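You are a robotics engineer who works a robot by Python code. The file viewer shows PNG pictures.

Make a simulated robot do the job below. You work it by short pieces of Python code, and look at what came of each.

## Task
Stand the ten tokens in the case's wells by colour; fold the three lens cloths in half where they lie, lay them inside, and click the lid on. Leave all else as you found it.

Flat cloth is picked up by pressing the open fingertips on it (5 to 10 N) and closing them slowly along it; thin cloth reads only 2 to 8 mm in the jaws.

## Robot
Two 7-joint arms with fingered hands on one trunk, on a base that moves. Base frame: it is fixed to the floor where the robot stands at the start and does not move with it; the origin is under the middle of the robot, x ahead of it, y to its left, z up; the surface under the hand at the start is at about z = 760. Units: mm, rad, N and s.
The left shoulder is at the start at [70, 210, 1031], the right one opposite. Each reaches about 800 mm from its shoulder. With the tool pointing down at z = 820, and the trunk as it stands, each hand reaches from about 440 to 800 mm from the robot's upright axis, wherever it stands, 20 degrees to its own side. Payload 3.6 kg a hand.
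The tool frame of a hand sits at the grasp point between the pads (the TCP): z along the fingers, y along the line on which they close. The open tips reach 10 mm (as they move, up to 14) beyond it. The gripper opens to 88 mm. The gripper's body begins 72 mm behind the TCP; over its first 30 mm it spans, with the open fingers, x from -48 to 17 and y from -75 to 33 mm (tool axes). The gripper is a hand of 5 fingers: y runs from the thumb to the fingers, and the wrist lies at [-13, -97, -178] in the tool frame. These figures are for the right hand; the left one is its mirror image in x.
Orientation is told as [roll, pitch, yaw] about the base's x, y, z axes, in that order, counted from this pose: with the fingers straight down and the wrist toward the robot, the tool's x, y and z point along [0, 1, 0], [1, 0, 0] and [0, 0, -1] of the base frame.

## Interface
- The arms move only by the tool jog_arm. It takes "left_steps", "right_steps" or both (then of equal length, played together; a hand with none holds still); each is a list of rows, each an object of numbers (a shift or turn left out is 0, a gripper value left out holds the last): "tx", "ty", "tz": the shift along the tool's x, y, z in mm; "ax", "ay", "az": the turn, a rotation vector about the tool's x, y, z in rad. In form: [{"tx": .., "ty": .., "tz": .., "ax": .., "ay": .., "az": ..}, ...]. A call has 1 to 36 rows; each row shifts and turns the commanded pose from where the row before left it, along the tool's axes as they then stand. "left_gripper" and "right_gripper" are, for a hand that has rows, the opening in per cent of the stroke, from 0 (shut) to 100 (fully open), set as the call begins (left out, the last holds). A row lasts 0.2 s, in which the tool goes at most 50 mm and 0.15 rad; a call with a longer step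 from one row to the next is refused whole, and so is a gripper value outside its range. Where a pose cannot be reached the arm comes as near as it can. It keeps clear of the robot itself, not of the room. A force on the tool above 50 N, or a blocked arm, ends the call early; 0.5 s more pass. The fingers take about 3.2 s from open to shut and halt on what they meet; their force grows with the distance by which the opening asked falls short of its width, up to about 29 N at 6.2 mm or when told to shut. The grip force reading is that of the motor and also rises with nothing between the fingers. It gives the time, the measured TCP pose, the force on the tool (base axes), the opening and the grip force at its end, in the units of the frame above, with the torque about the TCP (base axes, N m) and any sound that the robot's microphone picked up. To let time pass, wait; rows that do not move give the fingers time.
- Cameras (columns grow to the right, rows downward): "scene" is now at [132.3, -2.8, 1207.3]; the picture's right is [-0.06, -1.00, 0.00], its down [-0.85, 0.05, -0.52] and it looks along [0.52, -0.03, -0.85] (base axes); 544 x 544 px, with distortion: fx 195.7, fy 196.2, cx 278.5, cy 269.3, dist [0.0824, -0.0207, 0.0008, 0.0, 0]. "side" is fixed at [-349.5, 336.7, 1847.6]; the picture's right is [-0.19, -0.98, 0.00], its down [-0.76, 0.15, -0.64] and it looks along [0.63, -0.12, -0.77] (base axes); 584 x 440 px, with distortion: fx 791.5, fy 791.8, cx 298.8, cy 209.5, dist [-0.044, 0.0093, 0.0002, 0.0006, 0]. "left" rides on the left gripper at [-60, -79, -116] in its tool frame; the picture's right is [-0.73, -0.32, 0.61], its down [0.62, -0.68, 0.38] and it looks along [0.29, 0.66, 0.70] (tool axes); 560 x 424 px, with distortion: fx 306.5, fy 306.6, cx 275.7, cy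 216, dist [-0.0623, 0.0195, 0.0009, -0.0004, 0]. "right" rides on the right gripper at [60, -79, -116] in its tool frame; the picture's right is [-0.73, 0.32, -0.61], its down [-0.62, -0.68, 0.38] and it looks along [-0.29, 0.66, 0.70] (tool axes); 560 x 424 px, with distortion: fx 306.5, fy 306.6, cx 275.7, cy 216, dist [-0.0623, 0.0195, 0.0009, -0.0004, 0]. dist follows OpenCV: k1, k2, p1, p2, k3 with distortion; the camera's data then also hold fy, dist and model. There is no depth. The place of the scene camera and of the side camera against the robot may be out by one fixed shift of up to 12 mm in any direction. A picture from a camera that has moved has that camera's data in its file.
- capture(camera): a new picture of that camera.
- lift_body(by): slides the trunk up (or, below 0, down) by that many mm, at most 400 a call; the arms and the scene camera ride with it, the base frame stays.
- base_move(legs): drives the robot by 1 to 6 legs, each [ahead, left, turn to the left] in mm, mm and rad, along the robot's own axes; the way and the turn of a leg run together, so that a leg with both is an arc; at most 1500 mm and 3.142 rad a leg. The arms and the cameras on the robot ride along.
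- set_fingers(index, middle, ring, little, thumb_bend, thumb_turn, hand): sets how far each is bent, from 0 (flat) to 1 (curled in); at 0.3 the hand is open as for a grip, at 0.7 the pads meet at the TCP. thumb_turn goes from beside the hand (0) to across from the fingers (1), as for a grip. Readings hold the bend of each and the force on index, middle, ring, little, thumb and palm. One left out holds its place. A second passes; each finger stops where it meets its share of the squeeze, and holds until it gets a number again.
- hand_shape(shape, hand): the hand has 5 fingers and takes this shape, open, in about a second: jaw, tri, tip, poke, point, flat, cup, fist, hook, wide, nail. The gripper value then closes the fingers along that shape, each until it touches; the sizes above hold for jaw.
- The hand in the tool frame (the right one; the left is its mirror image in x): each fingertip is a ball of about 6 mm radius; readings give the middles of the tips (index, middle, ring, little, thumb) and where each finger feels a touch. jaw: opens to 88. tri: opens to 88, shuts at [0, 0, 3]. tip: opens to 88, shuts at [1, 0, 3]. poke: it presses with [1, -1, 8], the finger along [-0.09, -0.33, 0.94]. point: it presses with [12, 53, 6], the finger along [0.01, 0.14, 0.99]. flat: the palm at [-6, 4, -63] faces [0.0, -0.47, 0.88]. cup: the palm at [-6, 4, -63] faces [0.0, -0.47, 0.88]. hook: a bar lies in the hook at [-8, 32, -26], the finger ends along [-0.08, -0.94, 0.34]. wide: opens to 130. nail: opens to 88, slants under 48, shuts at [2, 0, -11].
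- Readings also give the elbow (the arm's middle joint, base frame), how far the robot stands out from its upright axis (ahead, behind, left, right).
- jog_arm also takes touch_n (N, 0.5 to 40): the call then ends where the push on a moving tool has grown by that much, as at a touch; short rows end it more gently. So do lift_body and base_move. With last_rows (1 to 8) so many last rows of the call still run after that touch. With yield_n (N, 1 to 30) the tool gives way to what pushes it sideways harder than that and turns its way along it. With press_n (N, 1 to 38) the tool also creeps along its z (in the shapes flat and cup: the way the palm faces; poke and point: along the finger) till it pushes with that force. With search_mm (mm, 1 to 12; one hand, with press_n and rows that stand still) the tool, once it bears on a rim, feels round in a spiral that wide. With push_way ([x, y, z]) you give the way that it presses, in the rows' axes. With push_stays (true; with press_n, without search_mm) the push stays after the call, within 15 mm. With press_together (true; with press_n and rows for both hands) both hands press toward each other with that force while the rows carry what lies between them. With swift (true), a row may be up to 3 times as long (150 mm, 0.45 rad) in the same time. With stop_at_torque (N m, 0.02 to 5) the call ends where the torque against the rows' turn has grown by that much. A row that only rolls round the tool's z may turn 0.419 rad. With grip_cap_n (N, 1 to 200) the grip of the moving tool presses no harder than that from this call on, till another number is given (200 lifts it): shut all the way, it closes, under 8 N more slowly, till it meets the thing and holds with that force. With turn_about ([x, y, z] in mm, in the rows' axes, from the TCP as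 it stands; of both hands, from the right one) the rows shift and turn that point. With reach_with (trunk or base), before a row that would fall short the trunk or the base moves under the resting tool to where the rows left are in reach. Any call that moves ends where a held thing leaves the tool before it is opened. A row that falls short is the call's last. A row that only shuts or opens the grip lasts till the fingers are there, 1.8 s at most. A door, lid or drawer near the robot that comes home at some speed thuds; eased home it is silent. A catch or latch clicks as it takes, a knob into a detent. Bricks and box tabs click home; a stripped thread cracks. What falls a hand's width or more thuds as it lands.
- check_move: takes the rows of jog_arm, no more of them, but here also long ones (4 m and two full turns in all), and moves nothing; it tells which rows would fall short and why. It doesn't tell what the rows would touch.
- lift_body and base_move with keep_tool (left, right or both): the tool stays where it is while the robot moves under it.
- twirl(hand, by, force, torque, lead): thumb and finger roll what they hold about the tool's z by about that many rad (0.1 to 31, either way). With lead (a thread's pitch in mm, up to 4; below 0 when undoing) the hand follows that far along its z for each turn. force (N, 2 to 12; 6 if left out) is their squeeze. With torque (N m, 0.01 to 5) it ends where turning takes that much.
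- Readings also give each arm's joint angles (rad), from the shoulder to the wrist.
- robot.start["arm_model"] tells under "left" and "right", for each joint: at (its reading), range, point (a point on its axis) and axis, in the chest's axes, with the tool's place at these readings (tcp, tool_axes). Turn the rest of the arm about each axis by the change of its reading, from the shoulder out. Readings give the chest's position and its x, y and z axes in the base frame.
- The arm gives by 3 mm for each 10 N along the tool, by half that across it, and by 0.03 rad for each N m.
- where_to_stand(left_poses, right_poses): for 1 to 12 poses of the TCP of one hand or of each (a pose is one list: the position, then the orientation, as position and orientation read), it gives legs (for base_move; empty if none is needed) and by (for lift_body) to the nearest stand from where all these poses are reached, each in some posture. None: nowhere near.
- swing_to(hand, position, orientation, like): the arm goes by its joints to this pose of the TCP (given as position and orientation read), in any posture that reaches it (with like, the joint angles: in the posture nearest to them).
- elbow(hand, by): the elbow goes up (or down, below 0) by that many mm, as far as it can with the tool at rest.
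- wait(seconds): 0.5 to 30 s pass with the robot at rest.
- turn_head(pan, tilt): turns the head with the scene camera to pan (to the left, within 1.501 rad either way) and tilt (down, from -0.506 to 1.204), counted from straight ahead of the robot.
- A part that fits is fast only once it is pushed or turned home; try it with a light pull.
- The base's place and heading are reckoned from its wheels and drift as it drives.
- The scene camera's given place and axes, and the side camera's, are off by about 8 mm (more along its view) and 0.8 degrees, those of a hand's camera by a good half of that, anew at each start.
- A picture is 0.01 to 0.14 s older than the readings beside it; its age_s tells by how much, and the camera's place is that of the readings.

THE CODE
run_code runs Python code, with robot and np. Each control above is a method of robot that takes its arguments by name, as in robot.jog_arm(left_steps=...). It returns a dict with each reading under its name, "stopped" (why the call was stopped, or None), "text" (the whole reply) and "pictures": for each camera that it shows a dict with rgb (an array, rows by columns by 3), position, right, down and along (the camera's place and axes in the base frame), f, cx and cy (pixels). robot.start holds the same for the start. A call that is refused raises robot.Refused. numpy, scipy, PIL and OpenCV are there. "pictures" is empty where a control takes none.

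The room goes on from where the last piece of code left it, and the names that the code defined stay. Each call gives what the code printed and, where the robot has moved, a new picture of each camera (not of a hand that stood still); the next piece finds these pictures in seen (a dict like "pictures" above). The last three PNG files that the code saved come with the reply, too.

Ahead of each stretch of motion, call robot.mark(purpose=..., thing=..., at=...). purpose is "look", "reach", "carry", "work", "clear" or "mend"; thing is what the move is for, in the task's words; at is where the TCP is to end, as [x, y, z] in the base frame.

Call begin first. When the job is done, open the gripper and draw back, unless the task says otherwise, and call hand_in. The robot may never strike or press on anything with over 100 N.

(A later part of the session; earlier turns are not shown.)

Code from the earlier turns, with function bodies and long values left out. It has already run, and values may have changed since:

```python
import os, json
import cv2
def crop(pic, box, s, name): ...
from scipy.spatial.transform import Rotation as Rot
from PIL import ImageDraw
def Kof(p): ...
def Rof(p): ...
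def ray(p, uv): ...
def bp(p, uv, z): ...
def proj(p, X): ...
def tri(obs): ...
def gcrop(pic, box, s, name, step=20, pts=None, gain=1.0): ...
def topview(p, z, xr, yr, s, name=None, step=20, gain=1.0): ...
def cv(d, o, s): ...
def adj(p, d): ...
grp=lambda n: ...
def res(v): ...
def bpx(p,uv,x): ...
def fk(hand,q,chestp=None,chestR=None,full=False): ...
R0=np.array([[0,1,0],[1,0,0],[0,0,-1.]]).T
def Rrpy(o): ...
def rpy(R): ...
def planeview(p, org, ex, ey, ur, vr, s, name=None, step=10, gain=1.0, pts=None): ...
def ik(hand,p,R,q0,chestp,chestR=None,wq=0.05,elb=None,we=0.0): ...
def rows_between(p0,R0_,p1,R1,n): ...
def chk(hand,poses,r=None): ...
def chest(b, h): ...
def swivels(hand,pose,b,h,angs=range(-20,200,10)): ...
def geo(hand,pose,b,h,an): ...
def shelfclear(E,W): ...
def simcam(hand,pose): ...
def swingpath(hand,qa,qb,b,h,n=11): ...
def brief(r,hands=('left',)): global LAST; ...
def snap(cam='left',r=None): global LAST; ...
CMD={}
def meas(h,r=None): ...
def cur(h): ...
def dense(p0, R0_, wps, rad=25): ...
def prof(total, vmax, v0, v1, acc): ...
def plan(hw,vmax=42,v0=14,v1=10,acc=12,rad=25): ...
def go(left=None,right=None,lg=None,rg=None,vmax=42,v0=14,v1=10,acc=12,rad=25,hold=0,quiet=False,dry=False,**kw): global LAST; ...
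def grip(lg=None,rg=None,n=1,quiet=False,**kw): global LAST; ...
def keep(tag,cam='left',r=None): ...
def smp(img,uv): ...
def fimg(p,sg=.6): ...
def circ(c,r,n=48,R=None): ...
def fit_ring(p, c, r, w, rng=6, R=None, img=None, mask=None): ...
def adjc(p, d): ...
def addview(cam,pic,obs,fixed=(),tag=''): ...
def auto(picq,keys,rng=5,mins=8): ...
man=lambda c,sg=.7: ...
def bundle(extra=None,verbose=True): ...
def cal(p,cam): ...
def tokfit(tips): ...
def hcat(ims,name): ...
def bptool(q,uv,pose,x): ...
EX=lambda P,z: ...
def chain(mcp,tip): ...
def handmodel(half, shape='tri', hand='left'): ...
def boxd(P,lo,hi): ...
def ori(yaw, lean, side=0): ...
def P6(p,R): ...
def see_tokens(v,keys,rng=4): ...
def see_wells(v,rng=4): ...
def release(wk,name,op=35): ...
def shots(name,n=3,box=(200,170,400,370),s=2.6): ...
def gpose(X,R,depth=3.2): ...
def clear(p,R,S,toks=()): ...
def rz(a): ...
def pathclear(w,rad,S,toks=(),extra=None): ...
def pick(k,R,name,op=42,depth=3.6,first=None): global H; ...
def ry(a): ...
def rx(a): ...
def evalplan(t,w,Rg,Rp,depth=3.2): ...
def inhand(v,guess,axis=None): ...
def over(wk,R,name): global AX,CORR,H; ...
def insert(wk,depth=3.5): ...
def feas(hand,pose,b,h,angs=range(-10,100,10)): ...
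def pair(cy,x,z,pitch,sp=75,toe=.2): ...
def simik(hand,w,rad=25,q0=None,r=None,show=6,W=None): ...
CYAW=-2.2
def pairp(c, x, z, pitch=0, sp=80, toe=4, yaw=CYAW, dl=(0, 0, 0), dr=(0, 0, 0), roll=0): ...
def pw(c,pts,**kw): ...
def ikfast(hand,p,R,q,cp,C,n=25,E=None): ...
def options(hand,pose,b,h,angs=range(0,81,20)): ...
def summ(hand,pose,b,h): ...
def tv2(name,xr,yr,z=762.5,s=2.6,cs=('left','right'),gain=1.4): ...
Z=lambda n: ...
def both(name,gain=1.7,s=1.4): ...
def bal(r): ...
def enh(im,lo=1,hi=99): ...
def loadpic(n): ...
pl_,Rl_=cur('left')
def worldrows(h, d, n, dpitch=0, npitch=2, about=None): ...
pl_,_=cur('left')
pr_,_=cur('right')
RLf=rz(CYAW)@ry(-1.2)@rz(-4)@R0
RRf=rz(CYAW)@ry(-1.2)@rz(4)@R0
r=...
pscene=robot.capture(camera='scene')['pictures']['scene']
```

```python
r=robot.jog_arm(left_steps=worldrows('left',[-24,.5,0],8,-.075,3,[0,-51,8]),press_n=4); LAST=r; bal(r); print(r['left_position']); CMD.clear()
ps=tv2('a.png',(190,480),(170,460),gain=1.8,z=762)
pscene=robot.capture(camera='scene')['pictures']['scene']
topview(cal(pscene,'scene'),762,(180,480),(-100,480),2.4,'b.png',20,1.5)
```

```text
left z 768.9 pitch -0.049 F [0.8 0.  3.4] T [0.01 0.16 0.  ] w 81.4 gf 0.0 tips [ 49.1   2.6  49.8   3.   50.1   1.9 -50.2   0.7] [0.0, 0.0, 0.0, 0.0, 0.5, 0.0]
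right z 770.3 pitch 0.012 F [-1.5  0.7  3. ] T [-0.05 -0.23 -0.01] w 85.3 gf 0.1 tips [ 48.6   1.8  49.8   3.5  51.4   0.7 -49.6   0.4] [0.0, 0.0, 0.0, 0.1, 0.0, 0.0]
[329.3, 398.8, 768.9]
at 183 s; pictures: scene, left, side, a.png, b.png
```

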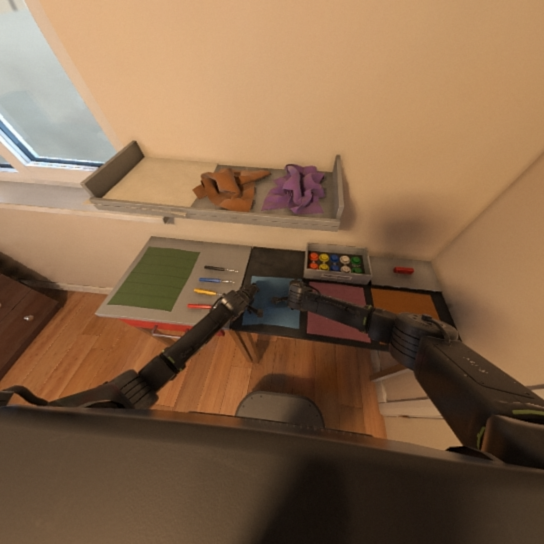

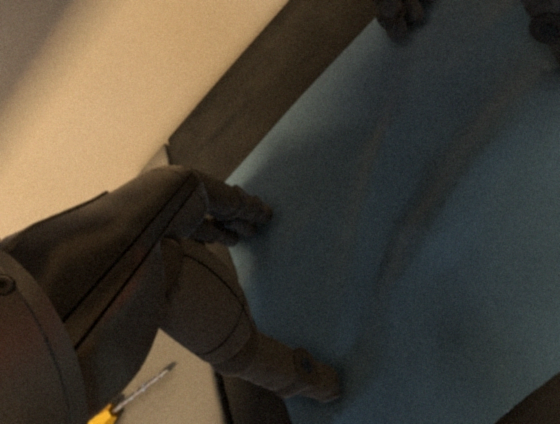

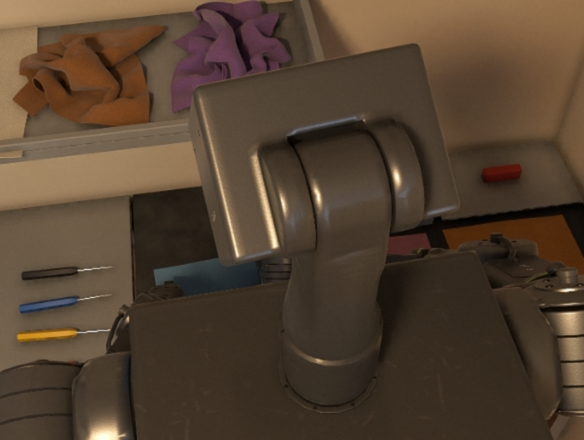

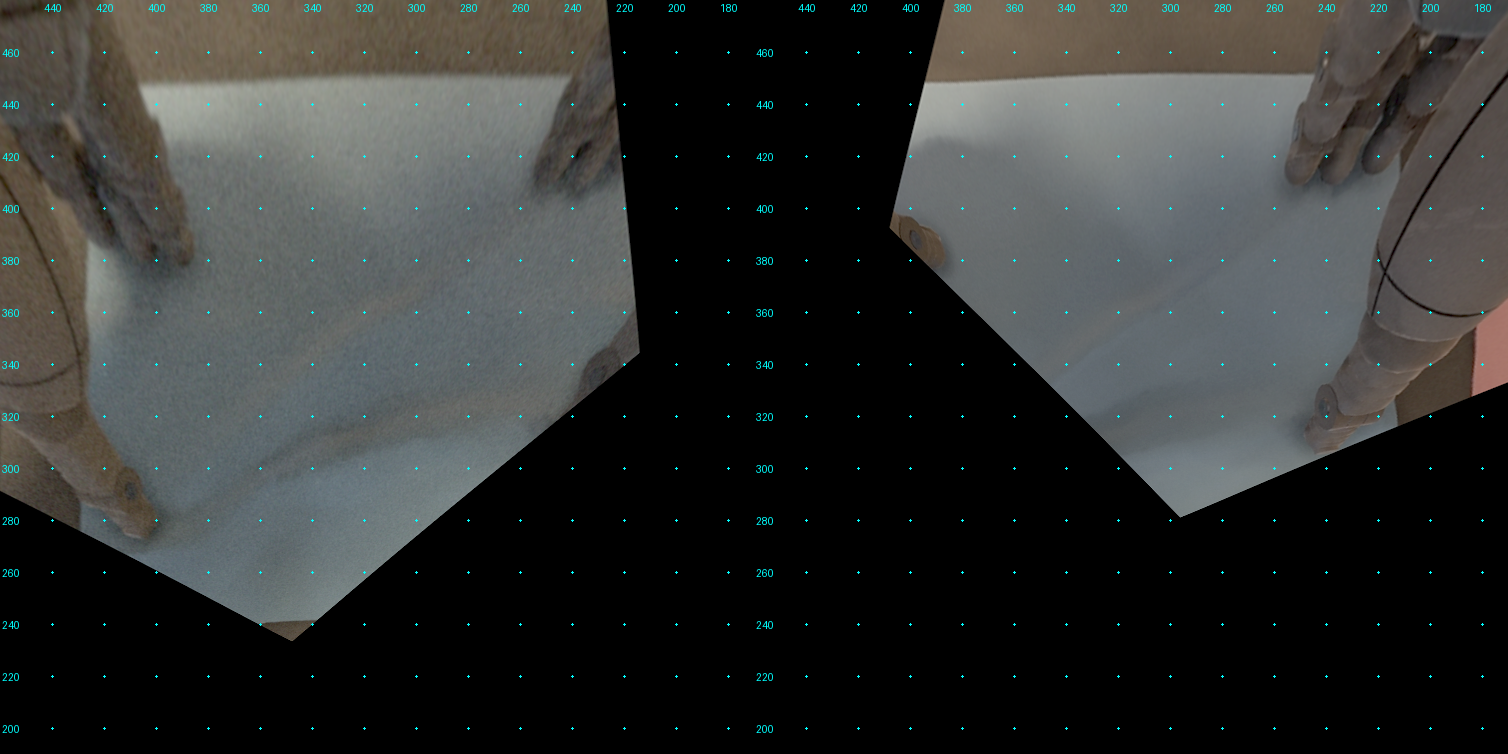

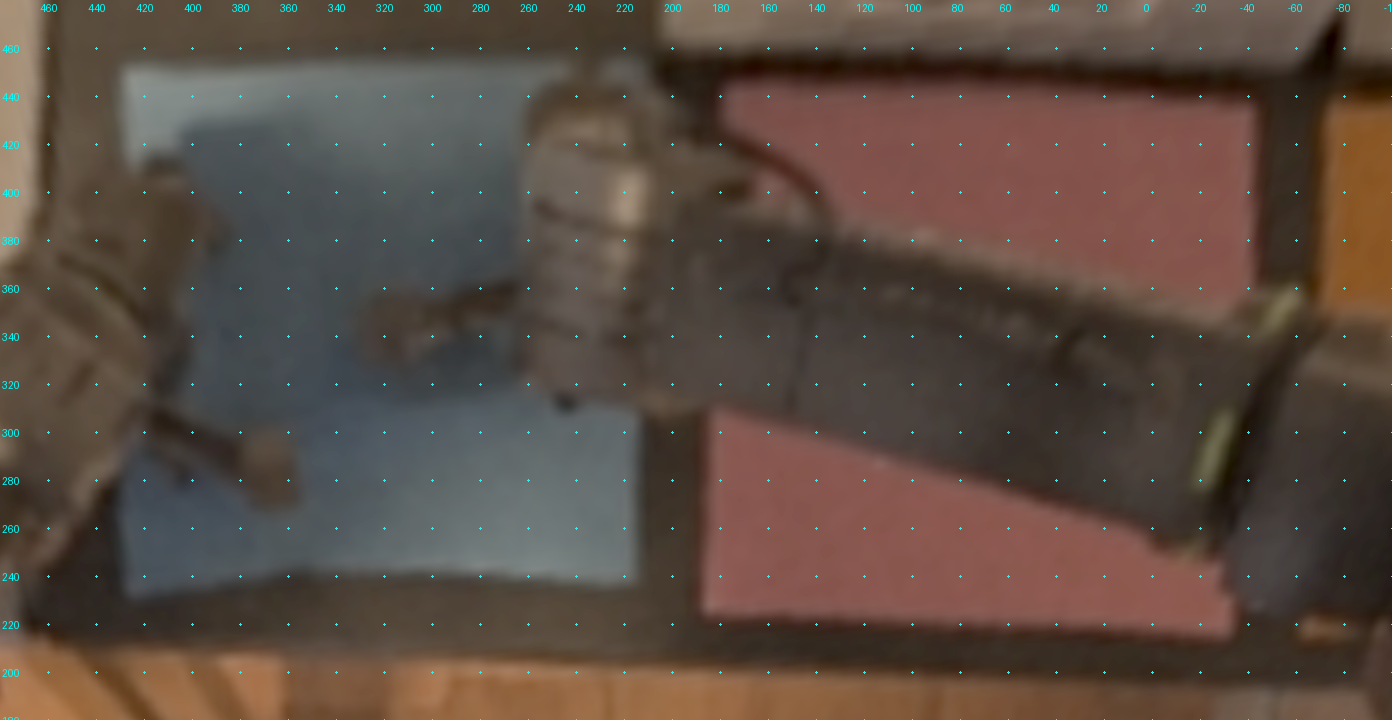

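```python
CB=np.array([341.,322.]); CMD.clear(); pl_,Rl_=cur('left'); pr_,Rr_=cur('right')
robot.mark(purpose='reach', thing='blue lens cloth', at=pairp(CB,0,770)[1][:3])
go(left=[P6(pl_+[0,0,14],Rl_)],right=[P6(pr_+[0,0,14],Rr_)],vmax=8,v0=6,v1=8,quiet=True)
r=go(**pw(CB,[(0,784,.6),(0,774.5,.6)],yaw=1),lg=39,rg=39,vmax=3.2,v0=3.2,v1=2,acc=1,rad=5,hold=2,quiet=True)
B0={h:(np.array(r[h+'_contact_force']),np.array(r[h+'_wrist_torque'])) for h in ('left','right')}; bal(r)
def press(n,f,**kw):
    global LAST
    r=robot.jog_arm(left_steps=kw.pop('l',Z(n)),right_steps=kw.pop('r',Z(n)),press_n=f,**kw); LAST=r; CMD.clear(); return bal(r)
o=press(6,9)
robot.mark(purpose='work', thing='blue lens cloth', at=[float(x) for x in LAST['right_position']])
o=press(3,9,left_gripper=32,right_gripper=32,grip_cap_n=15)
o=press(3,9,left_gripper=25,right_gripper=25)
ps=both('a.png')
```

```text
left z 773.0 pitch -0.018 F [0. 0. 0.] T [0. 0. 0.] w 34.6 gf 0.0 tips [ 23.    3.3  23.9   4.   23.9   0.  -23.5   3.5] [0.0, 0.0, 0.0, 0.0, 0.1, 0.1]
right z 772.6 pitch 0.002 F [0. 0. 0.] T [0. 0. 0.] w 35.3 gf 0.0 tips [ 23.1   3.6  22.4   3.4  24.3   0.6 -22.9   1.8] [0.0, 0.1, 0.1, 0.1, 0.1, 0.0]
left z 770.3 pitch -0.014 F [-0.5  0.9  7.9] T [-0.04  0.19 -0.05] w 35.6 gf 0.0 tips [ 23.    3.3  22.4   3.   23.9   0.  -24.1   2.1] [0.0, 0.0, 0.1, 0.1, 0.0, 0.0]
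right z 770.1 pitch -0.009 F [ 0.2 -0.7  8.2] T [0.04 0.   0.01] w 33.8 gf 0.3 tips [ 21.7   4.2  23.    3.2  24.3   0.6 -22.9   1.8] [0.1, 0.0, 0.0, 0.0, 0.2, 0.0]
left z 770.0 pitch -0.019 F [-0.5  1.1  4. ] T [-0.12 -0.11 -0.09] w 25.6 gf 0.0 tips [ 21.3   2.6  18.6   3.2  20.5   0.  -17.1   1.7] [0.1, 0.0, 0.0, 0.0, 0.0, 0.0]
right z 770.2 pitch -0.009 F [ 0.1 -0.1  2.8] T [ 0.   -0.01 -0.02] w 26.6 gf 0.1 tips [ 19.8   3.1  19.9   2.9  21.4  -0.3 -18.4   2.1] [0.0, 0.1, 0.0, 0.0, 0.0, 0.0]
stopped in row 3 (right hand): the held thing left the tool; the commanded pose is now the measured one
left z 770.1 pitch -0.021 F [0.2 1.2 3.2] T [-0.14 -0.02 -0.07] w 21.2 gf 0.1 tips [ 16.9   2.9  16.7   2.8  17.9   0.3 -15.1   1.8] [0.0, 0.0, 0.0, 0.0, 0.1, 0.0]
right z 770.3 pitch -0.012 F [ 0.  -0.3  3.7] T [ 0.    0.03 -0.02] w 20.2 gf 0.1 tips [ 17.5   4.1  15.9   3.   16.5   0.7 -15.1   1.4] [0.0, 0.0, 0.0, 0.1, 0.0, 0.0]
stopped in row 2 (right hand): the held thing left the tool; the commanded pose is now the measured one
at 191 s; pictures: scene, right, left, side, a.png
```

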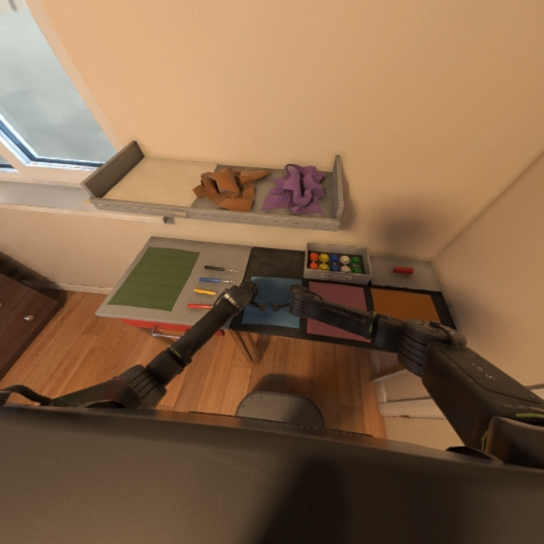

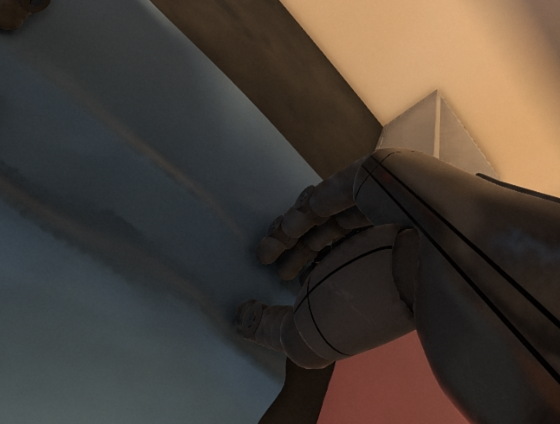

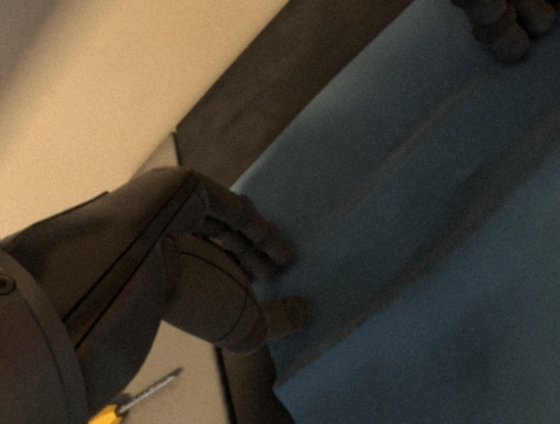

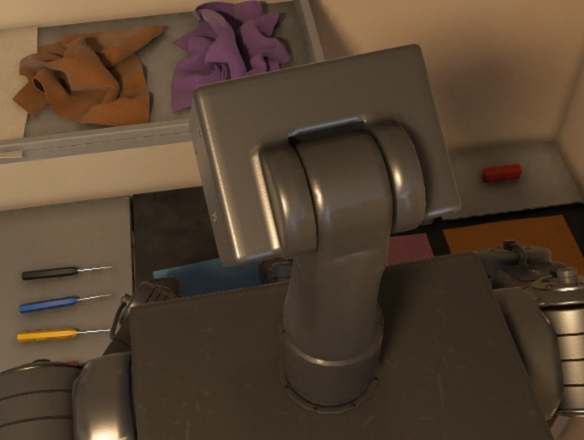

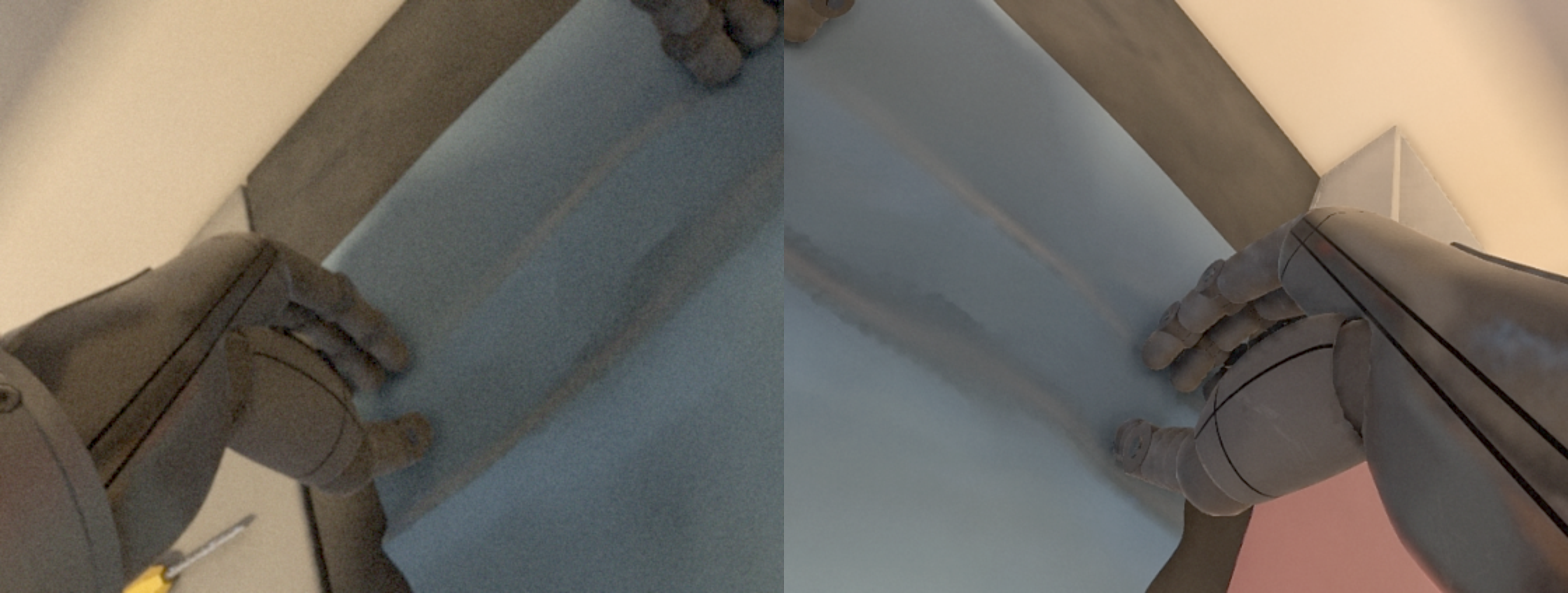

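```python
from PIL import Image
ps={c:robot.capture(camera=c) for c in ['scene','side','left','right']}
print(ps['scene'].keys())
```

```text
dict_keys(['stopped', 'text', 'taken', 'pictures'])
at 191 s; pictures: none, as the robot has not moved
```

```python
ps={c:robot.capture(camera=c)['pictures'][c] for c in ['scene','side','left','right']}
hcat([gcrop(ps[c],(0,0,560,424),1.4,None,0,gain=1.7) for c in ('left','right')],'a.png')
hcat([topview(cal(ps['scene'],'scene'),762.5,(190,500),(170,480),2.4,None,20,1.4),topview(cal(ps['side'],'side'),762.5,(190,500),(170,480),2.4,None,20,1.4)],'b.png')
hcat([Image.fromarray(ps['scene']['rgb']).resize((816,816)),Image.fromarray(ps['side']['rgb']).resize((876,660))],'c.png')
print(LAST['text'])
```

```text
time_s: 191.4
left_position: [342.2, 401.6, 770.1]
left_orientation: [0.002, -0.021, -0.051]
left_contact_force: [0.5, 1.0, 4.2]
left_mean force: [2.66, 0.63, 4.21]
left_wrist_torque: [-0.12, 0.07, -0.08]
left_gripper_width: 21.2
left_finger_force: 0.1
left_shape: jaw
left_bend: [0.6, 0.61, 0.6, 0.61, 0.61, 1.0]
left_finger forces: [0.0, 0.0, 0.0, 0.0, 0.1, 0.0]
left_fingertips: [[-4.7, 16.9, 2.9], [8.7, 16.7, 2.8], [22.9, 17.9, 0.3], [36.1, 17.8, -9.5], [0.0, -15.1, 1.8]]
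left_joint angles: [0.138, 0.325, -0.578, 1.538, -0.028, -0.908, 0.628]
left_elbow: [-12.0, 557.0, 1000.0]
right_position: [345.5, 243.0, 770.3]
right_orientation: [0.0, -0.012, 0.087]
right_contact_force: [-0.3, -0.2, 4.5]
right_mean force: [2.93, 0.56, 5.08]
right_wrist_torque: [-0.04, 0.05, -0.02]
right_gripper_width: 20.2
right_finger_force: 0.1
right_shape: jaw
right_bend: [0.6, 0.61, 0.6, 0.6, 0.61, 1.0]
right_finger forces: [0.0, 0.0, 0.0, 0.1, 0.0, 0.0]
right_fingertips: [[5.1, 17.5, 4.1], [-8.8, 15.9, 3.0], [-22.6, 16.5, 0.7], [-35.8, 19.4, -10.1], [-0.3, -15.1, 1.4]]
right_joint angles: [0.714, 0.321, -1.503, 1.372, 0.094, -1.005, 1.391]
right_elbow: [121.0, -16.0, 1064.0]
left joints allow a turn about the tool's z of: [2.269, -1.047]
right joints allow a turn about the tool's z of: [1.571, -1.047]
trunk travel left (down, up): [-825.0, 115.0]
robot x, y, heading: [-142.9, 262.5, 0.004]
stands out: [540.0, 270.0, 370.0, 340.0]
chest position: [-144.6, 263.7, 1289.3]
chest axes: [[1.0, -0.0001, -0.0017], [0.0001, 1.0, -0.0001], [0.0017, 0.0001, 1.0]]
head pan, tilt: [0.099, 0.949]
stopped in row 2 (right hand): the held thing left the tool; the commanded pose is now the measured one
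at 191 s; pictures: a.png, b.png, c.png
```

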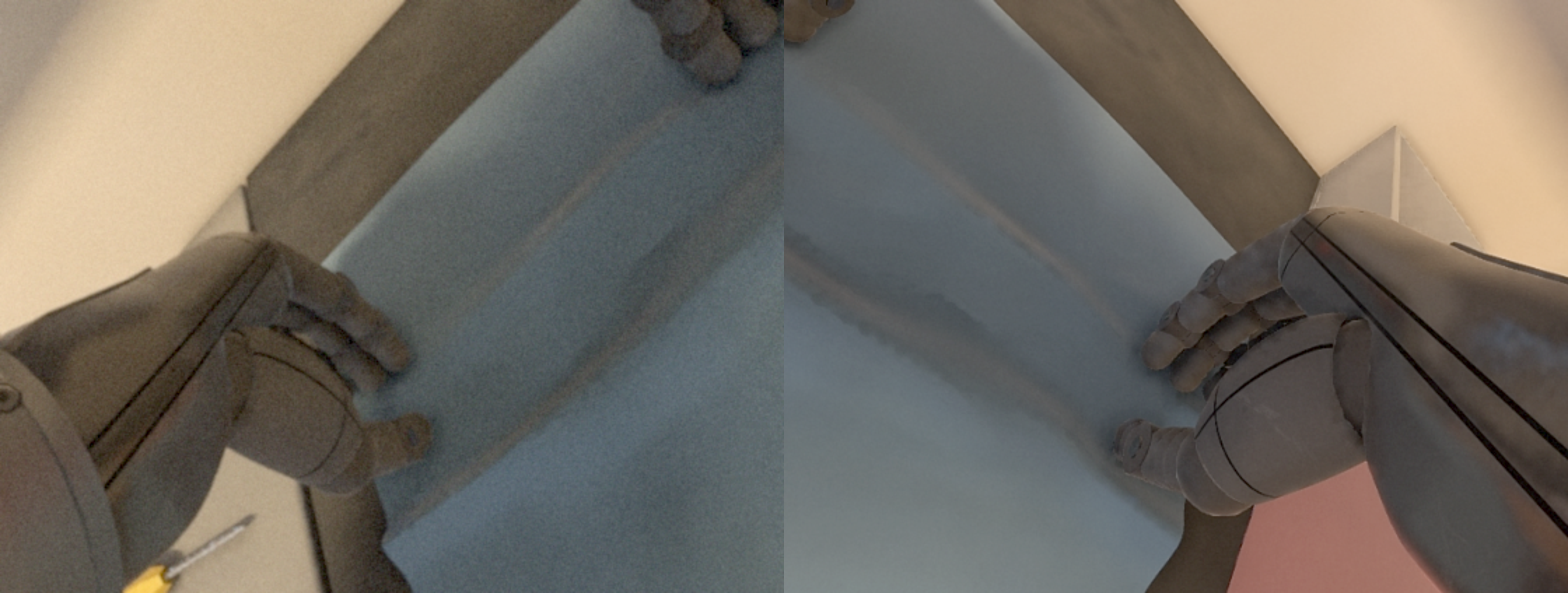

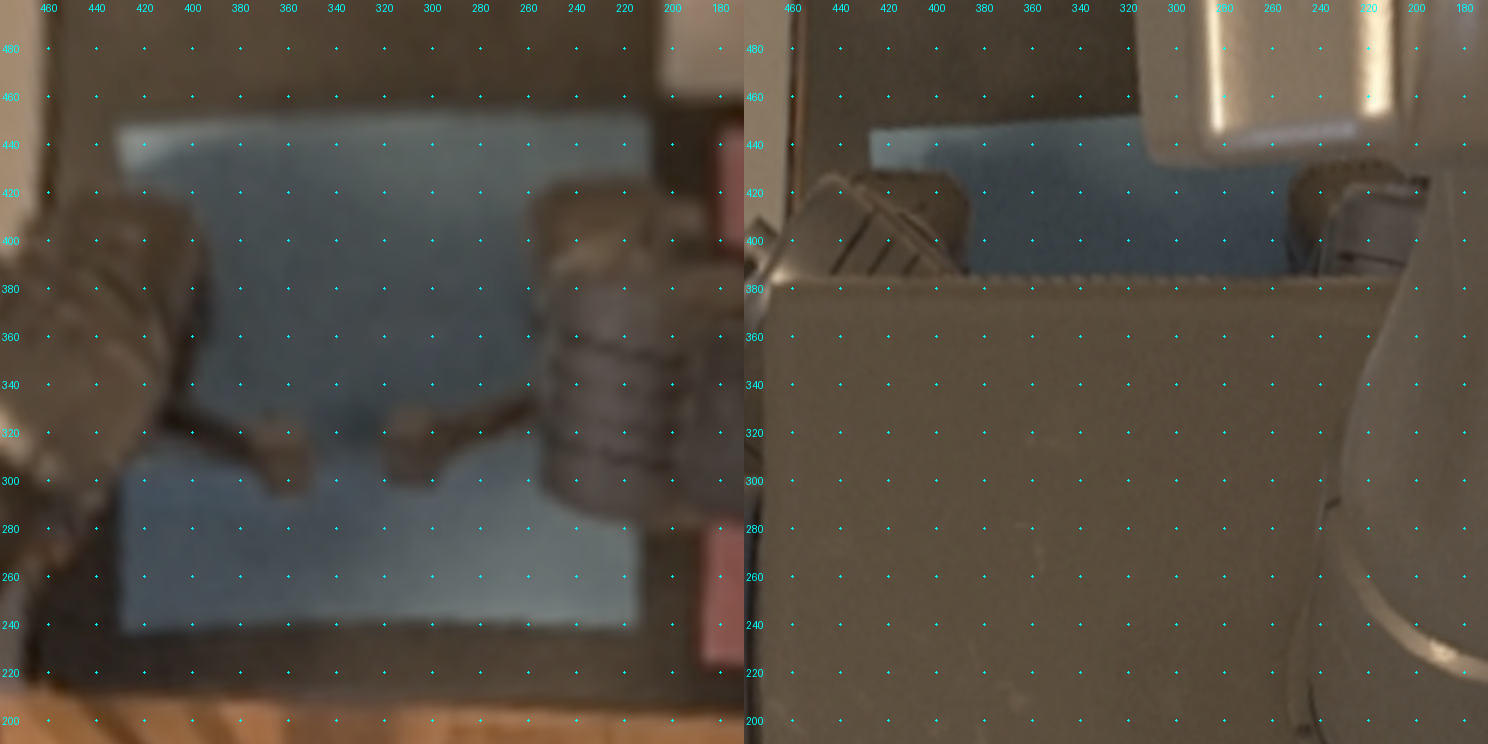

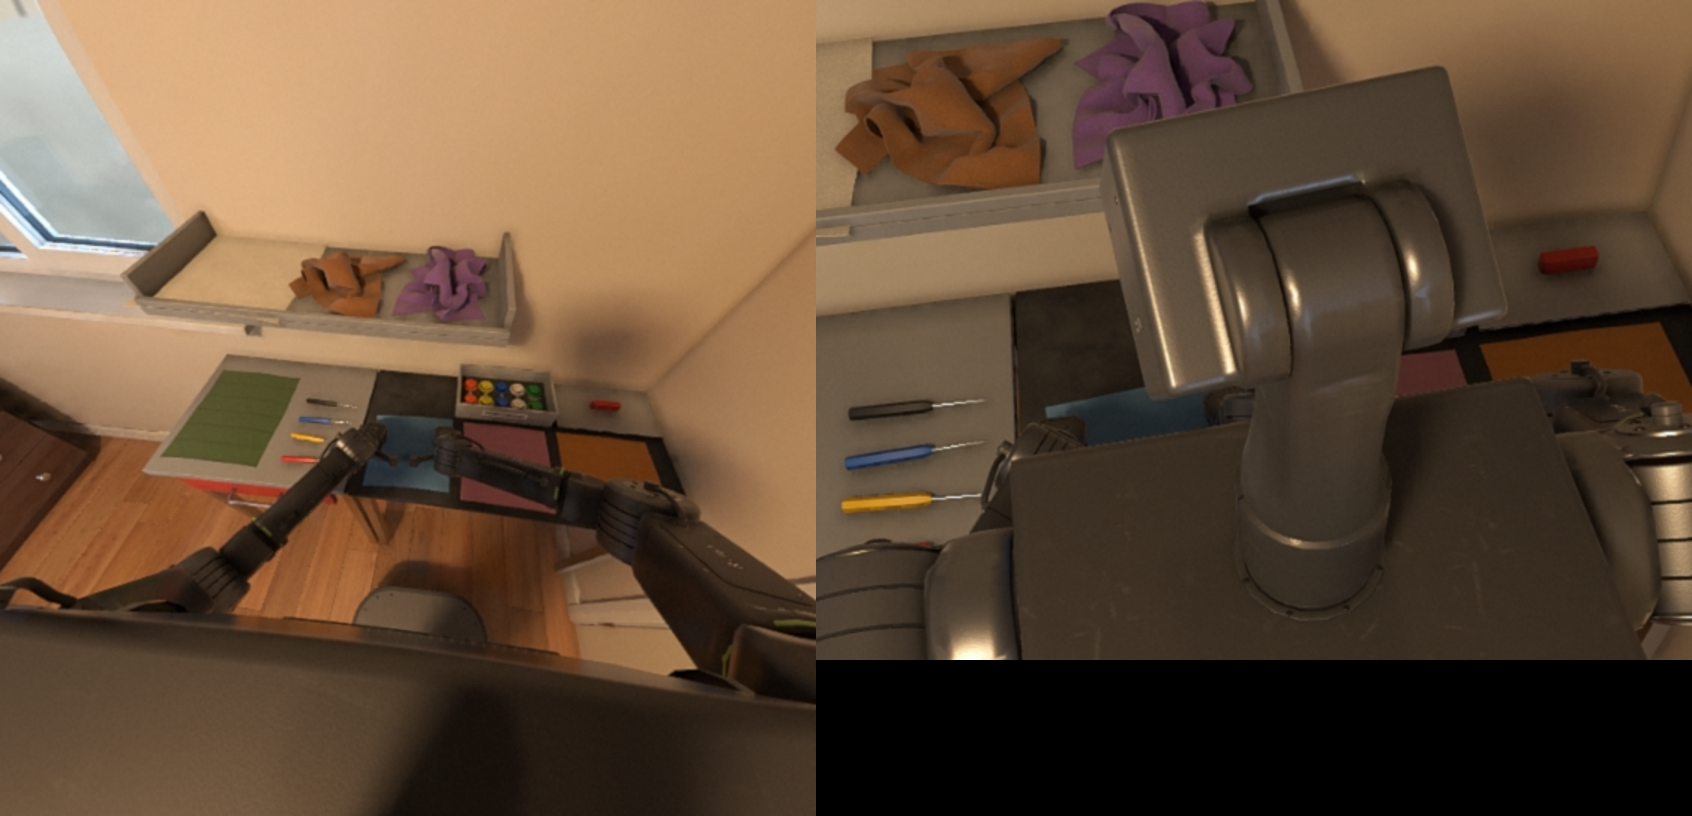

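```python
import os, glob
fs=sorted(glob.glob('pics/*.json'),key=lambda s:int(os.path.basename(s).split('_')[0]))
for f in fs[-75:]:
    d=json.load(open(f)); print(os.path.basename(f), np.round(d['position'],0), {k:d[k] for k in d if k in('time_s','age_s','t')})
print(d.keys())
```

```text
164_left.json [258. 351. 886.] {'age_s': 0.116}
164_right.json [254. 300. 886.] {'age_s': 0.101}
164_side.json [-350.  337. 1848.] {'age_s': 0.102}
165_left.json [258. 351. 886.] {'age_s': 0.116}
166_right.json [254. 300. 886.] {'age_s': 0.101}
167_scene.json [  -9.  272. 1472.] {'age_s': 0.122}
171_left.json [247. 353. 884.] {'age_s': 0.123}
171_scene.json [ -11.  272. 1472.] {'age_s': 0.129}
171_side.json [-350.  337. 1848.] {'age_s': 0.11}
171_right.json [245. 301. 885.] {'age_s': 0.109}
173_scene.json [ -12.  272. 1472.] {'age_s': 0.128}
173_right.json [243. 300. 883.] {'age_s': 0.108}
173_left.json [246. 352. 883.] {'age_s': 0.123}
173_side.json [-350.  337. 1848.] {'age_s': 0.109}
175_left.json [246. 352. 884.] {'age_s': 0.109}
176_right.json [243. 300. 885.] {'age_s': 0.114}
177_right.json [243. 300. 885.] {'age_s': 0.124}
177_scene.json [ -13.  272. 1472.] {'age_s': 0.111}
177_side.json [-350.  337. 1848.] {'age_s': 0.125}
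177_left.json [246. 352. 884.] {'age_s': 0.105}
179_left.json [249. 352. 885.] {'age_s': 0.105}
180_right.json [245. 300. 884.] {'age_s': 0.1}
181_right.json [245. 300. 884.] {'age_s': 0.11}
181_side.json [-350.  337. 1848.] {'age_s': 0.111}
181_left.json [249. 352. 885.] {'age_s': 0.125}
181_scene.json [  -8.  272. 1472.] {'age_s': 0.13}
182_left.json [249. 352. 886.] {'age_s': 0.124}
183_right.json [246. 300. 885.] {'age_s': 0.109}
184_scene.json [  -9.  272. 1472.] {'age_s': 0.13}
189_left.json [234. 353. 882.] {'age_s': 0.121}
190_right.json [244. 301. 883.] {'age_s': 0.106}
191_left.json [234. 353. 882.] {'age_s': 0.121}
192_right.json [244. 301. 883.] {'age_s': 0.106}
193_scene.json [ -11.  272. 1472.] {'age_s': 0.127}
193_left.json [234. 353. 882.] {'age_s': 0.121}
193_right.json [244. 301. 883.] {'age_s': 0.106}
193_side.json [-350.  337. 1848.] {'age_s': 0.108}
195_left.json [210. 354. 881.] {'age_s': 0.12}
196_right.json [208. 301. 882.] {'age_s': 0.125}
197_left.json [210. 354. 881.] {'age_s': 0.103}
198_right.json [208. 300. 882.] {'age_s': 0.132}
199_right.json [208. 300. 882.] {'age_s': 0.109}
199_left.json [210. 354. 881.] {'age_s': 0.123}
199_scene.json [ -10.  272. 1472.] {'age_s': 0.129}
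199_side.json [-350.  337. 1848.] {'age_s': 0.11}
202_left.json [271. 348. 888.] {'age_s': 0.121}
203_right.json [282. 303. 888.] {'age_s': 0.106}
204_left.json [271. 348. 888.] {'age_s': 0.121}
205_right.json [282. 303. 888.] {'age_s': 0.106}
206_scene.json [ -10.  272. 1472.] {'age_s': 0.126}
207_scene.json [ -10.  272. 1472.] {'age_s': 0.126}
207_side.json [-350.  337. 1848.] {'age_s': 0.107}
207_right.json [282. 303. 888.] {'age_s': 0.106}
207_left.json [271. 348. 888.] {'age_s': 0.121}
209_left.json [240. 349. 882.] {'age_s': 0.12}
210_right.json [283. 303. 888.] {'age_s': 0.125}
211_scene.json [  -9.  273. 1472.] {'age_s': 0.125}
212_side.json [-350.  337. 1848.] {'age_s': 0.116}
212_left.json [240. 350. 881.] {'age_s': 0.129}
212_scene.json [  -9.  273. 1472.] {'age_s': 0.102}
212_right.json [283. 303. 888.] {'age_s': 0.115}
218_left.json [259. 346. 885.] {'age_s': 0.116}
219_right.json [261. 296. 886.] {'age_s': 0.101}
220_scene.json [  -9.  272. 1472.] {'age_s': 0.122}
220_side.json [-350.  337. 1848.] {'age_s': 0.103}
220_left.json [259. 346. 885.] {'age_s': 0.116}
220_right.json [261. 296. 886.] {'age_s': 0.101}
221_scene.json [  -9.  272. 1472.] {'age_s': 0.122}
222_side.json [-350.  337. 1848.] {'age_s': 0.103}
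223_left.json [259. 346. 885.] {'age_s': 0.116}
224_right.json [261. 296. 886.] {'age_s': 0.101}
225_scene.json [  -9.  272. 1472.] {'age_s': 0.122}
226_side.json [-350.  337. 1848.] {'age_s': 0.103}
227_left.json [259. 346. 885.] {'age_s': 0.116}
228_right.json [261. 296. 886.] {'age_s': 0.101}
dict_keys(['position', 'right', 'down', 'along', 'f', 'cx', 'cy', 'fy', 'dist', 'model', 'age_s'])
at 191 s; pictures: none, as the robot has not moved
```

```python
names=['167_scene','171_scene','173_scene','177_scene','181_scene','193_scene','199_scene','207_scene','212_scene','225_scene']
ims=[topview(cal(loadpic(n),'scene'),762.5,(200,490),(190,450),1.35,None,20,1.4) for n in names]
W,H=ims[0].size; o=Image.new('RGB',(W*5,H*2))
for i,im in enumerate(ims): o.paste(im,((i%5)*W,(i//5)*H)); ImageDraw.Draw(o).text(((i%5)*W+100,(i//5)*H+20),names[i],fill=(255,255,0))
o.save('a.png')
ims=[gcrop(loadpic(n),(0,0,560,424),1.0,None,0,gain=1.7) for n in ['173_left','177_left','181_left','173_right','177_right','181_right']]
W,H=ims[0].size; o=Image.new('RGB',(W*3,H*2))
for i,im in enumerate(ims): o.paste(im,((i%3)*W,(i//3)*H))
o.save('b.png')
ims=[gcrop(loadpic(n),(0,0,560,424),1.0,None,0,gain=1.7) for n in ['193_left','199_left','207_left','193_right','199_right','207_right']]
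o=Image.new('RGB',(W*3,H*2))
for i,im in enumerate(ims): o.paste(im,((i%3)*W,(i//3)*H))
o.save('c.png')
```

```text
at 191 s; pictures: a.png, b.png, c.png
```

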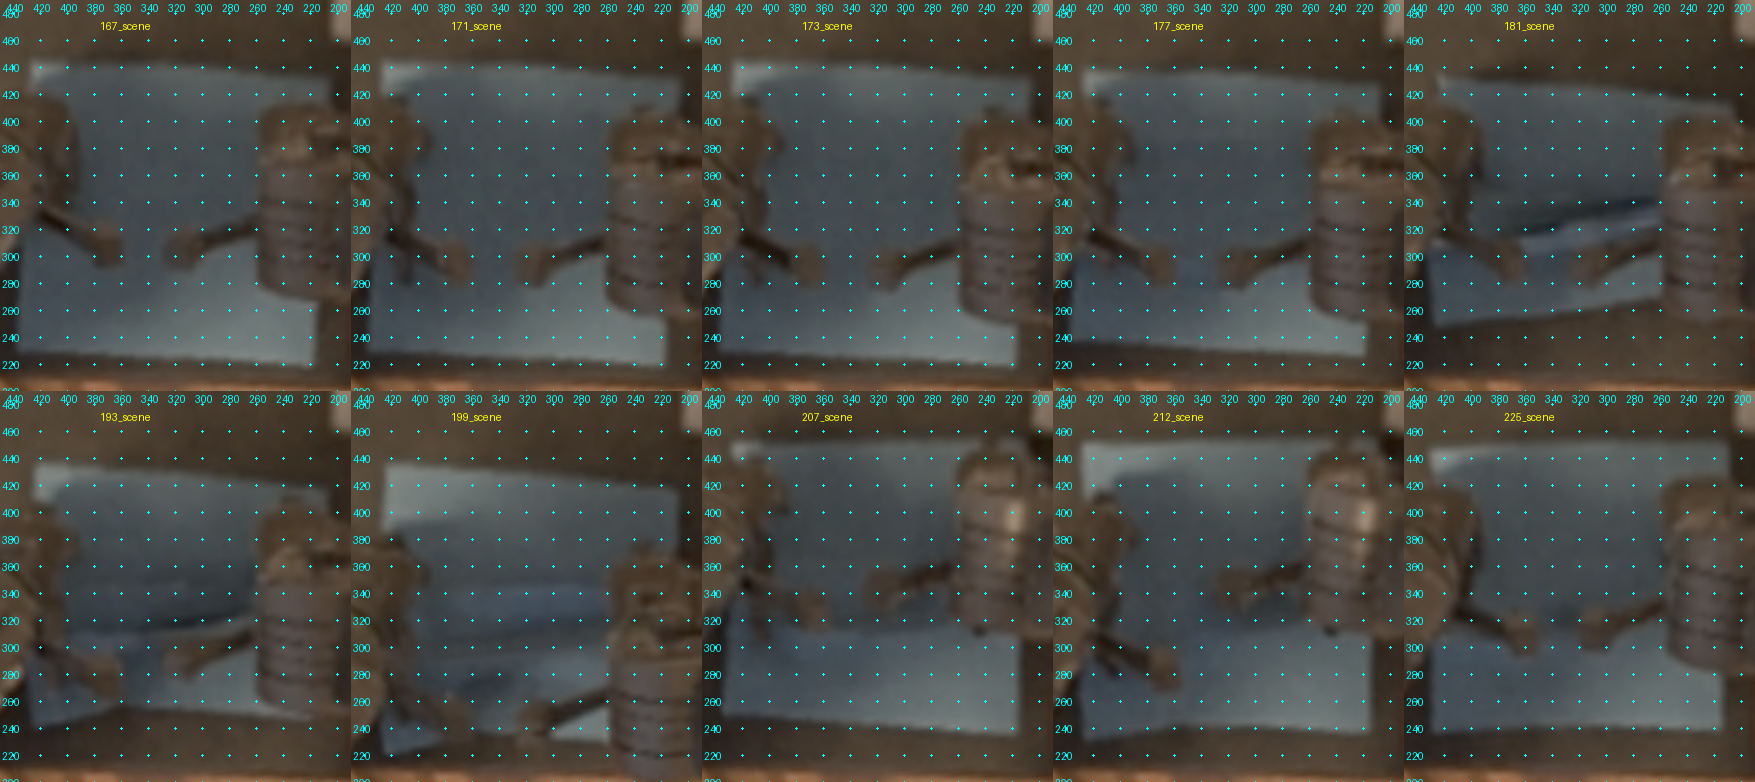

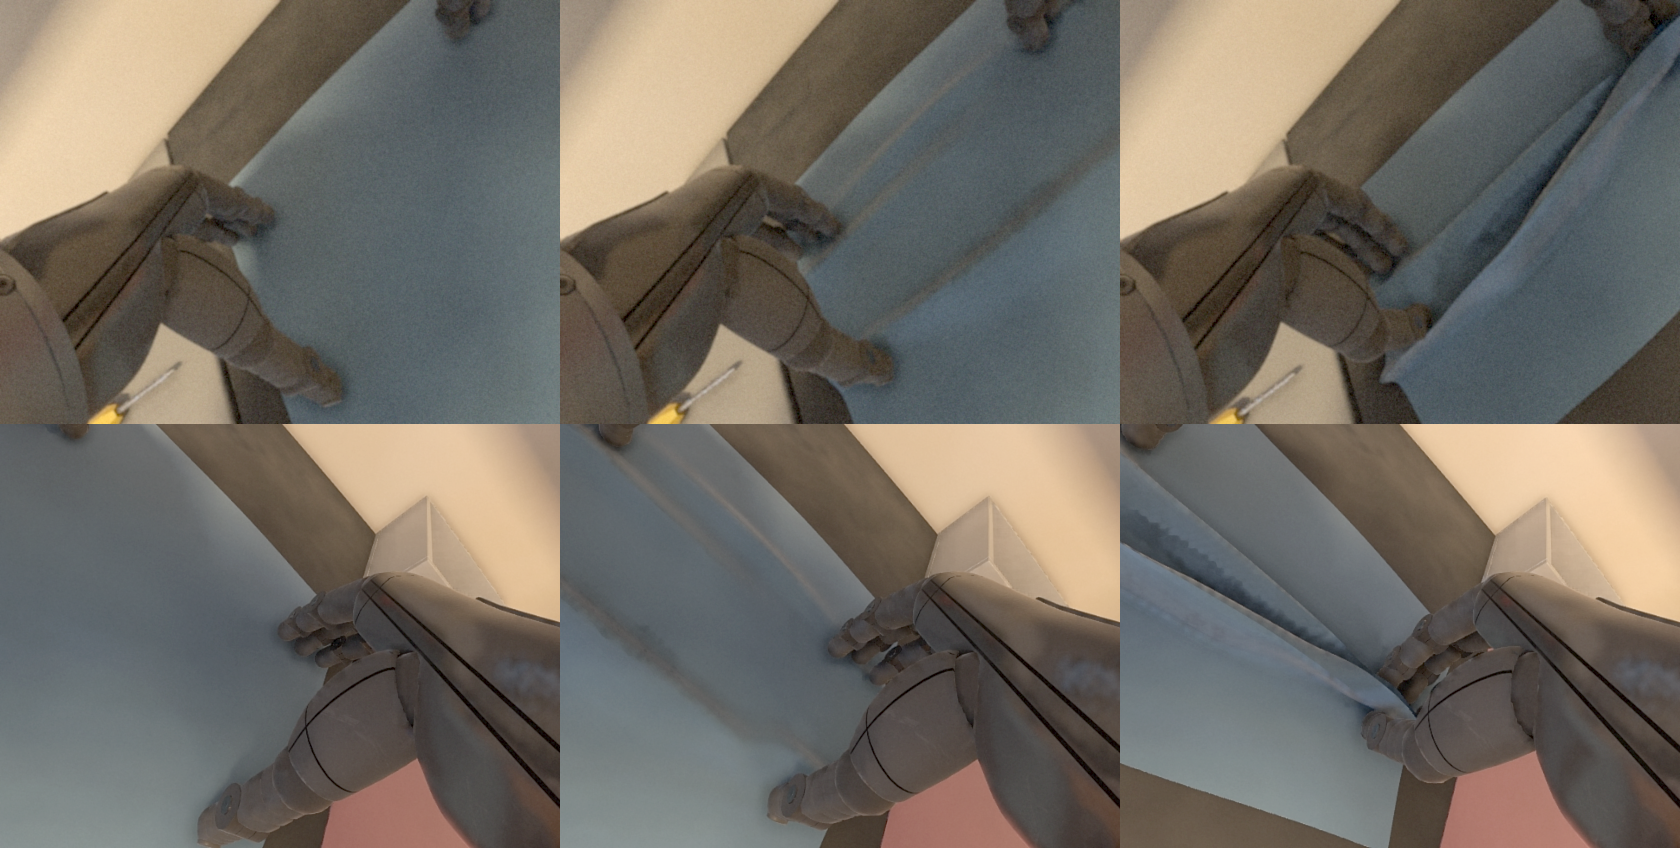

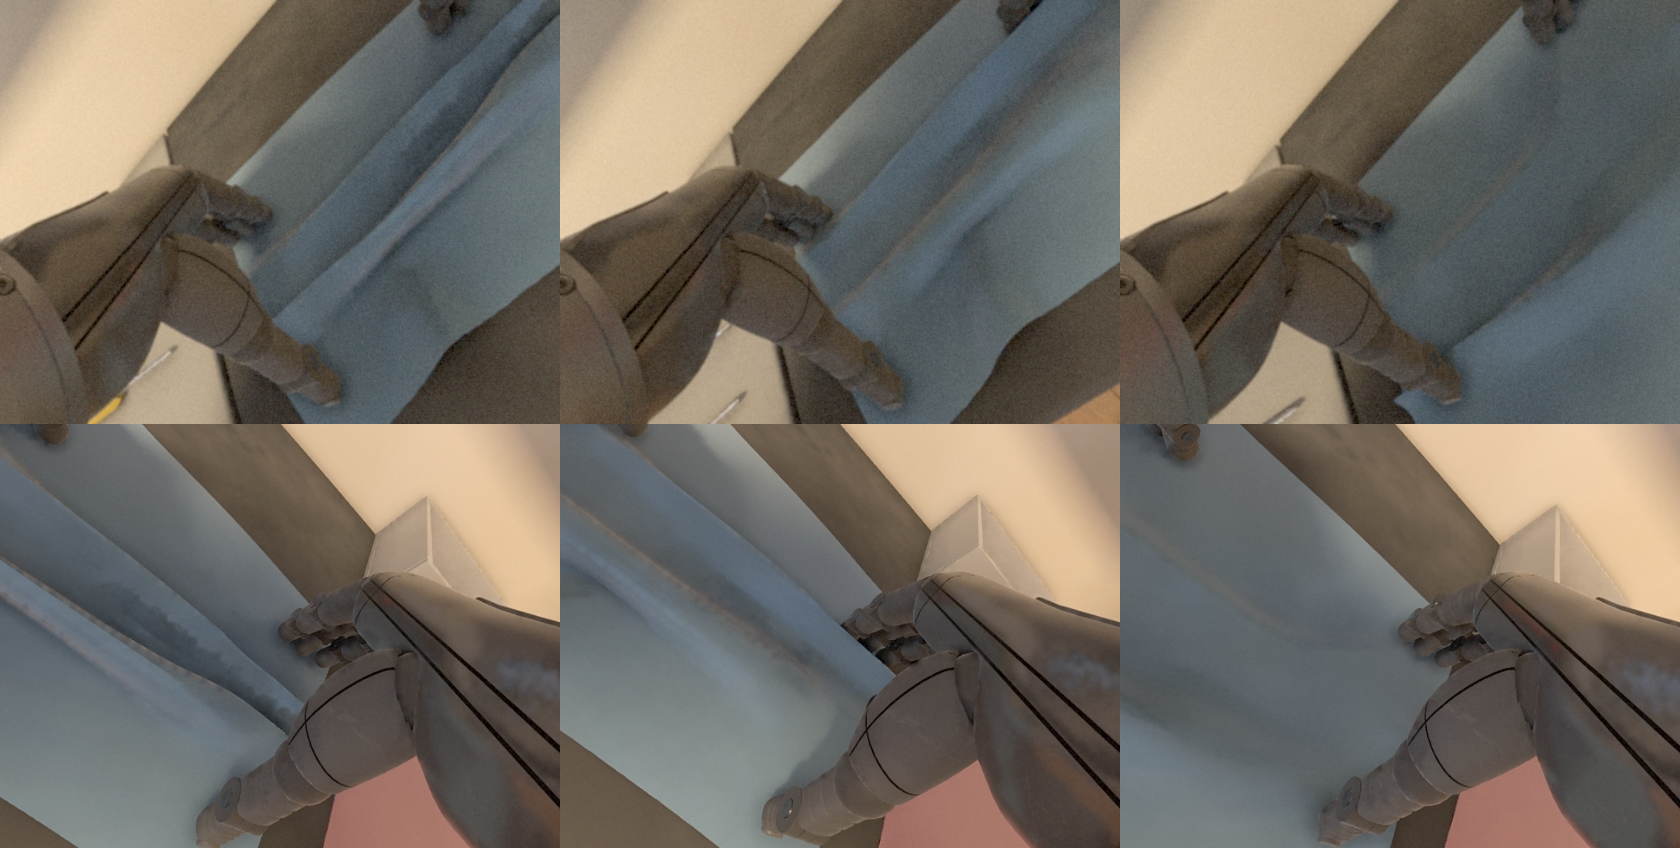

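```python
def tvc(p,cam,xr=(230,470),yr=(200,440),s=2.4,z=763):
    im=topview(cal(p,cam),z,xr,yr,s,None,0,1.0); a=np.asarray(im).astype(np.float32)
    g=cv2.GaussianBlur(a,(0,0),2.0); b=cv2.GaussianBlur(a,(0,0),25)
    o=np.clip(128+(g-b)*7,0,255).astype(np.uint8); im=Image.fromarray(o); d=ImageDraw.Draw(im)
    for x in range(-(-xr[0]//10)*10,xr[1],10):
        Y=(xr[1]-x)*s; d.text((2,Y-5),str(x),fill=(0,255,255)); d.line([(im.width/2-3,Y),(im.width/2+3,Y)],fill=(0,255,255))
    for y in range(-(-yr[0]//20)*20,yr[1],20): d.text(((yr[1]-y)*s-8,2),str(y),fill=(0,255,255))
    return im
hcat([tvc(loadpic(n),n.split('_')[1]) for n in ['177_left','177_right','173_left']],'a.png')
hcat([tvc(loadpic(n),n.split('_')[1]) for n in ['227_left','228_right','207_left']],'b.png')
hcat([tvc(loadpic(n),n.split('_')[1]) for n in ['212_left','212_right','199_left']],'c.png')
```

```text
at 191 s; pictures: a.png, b.png, c.png
```

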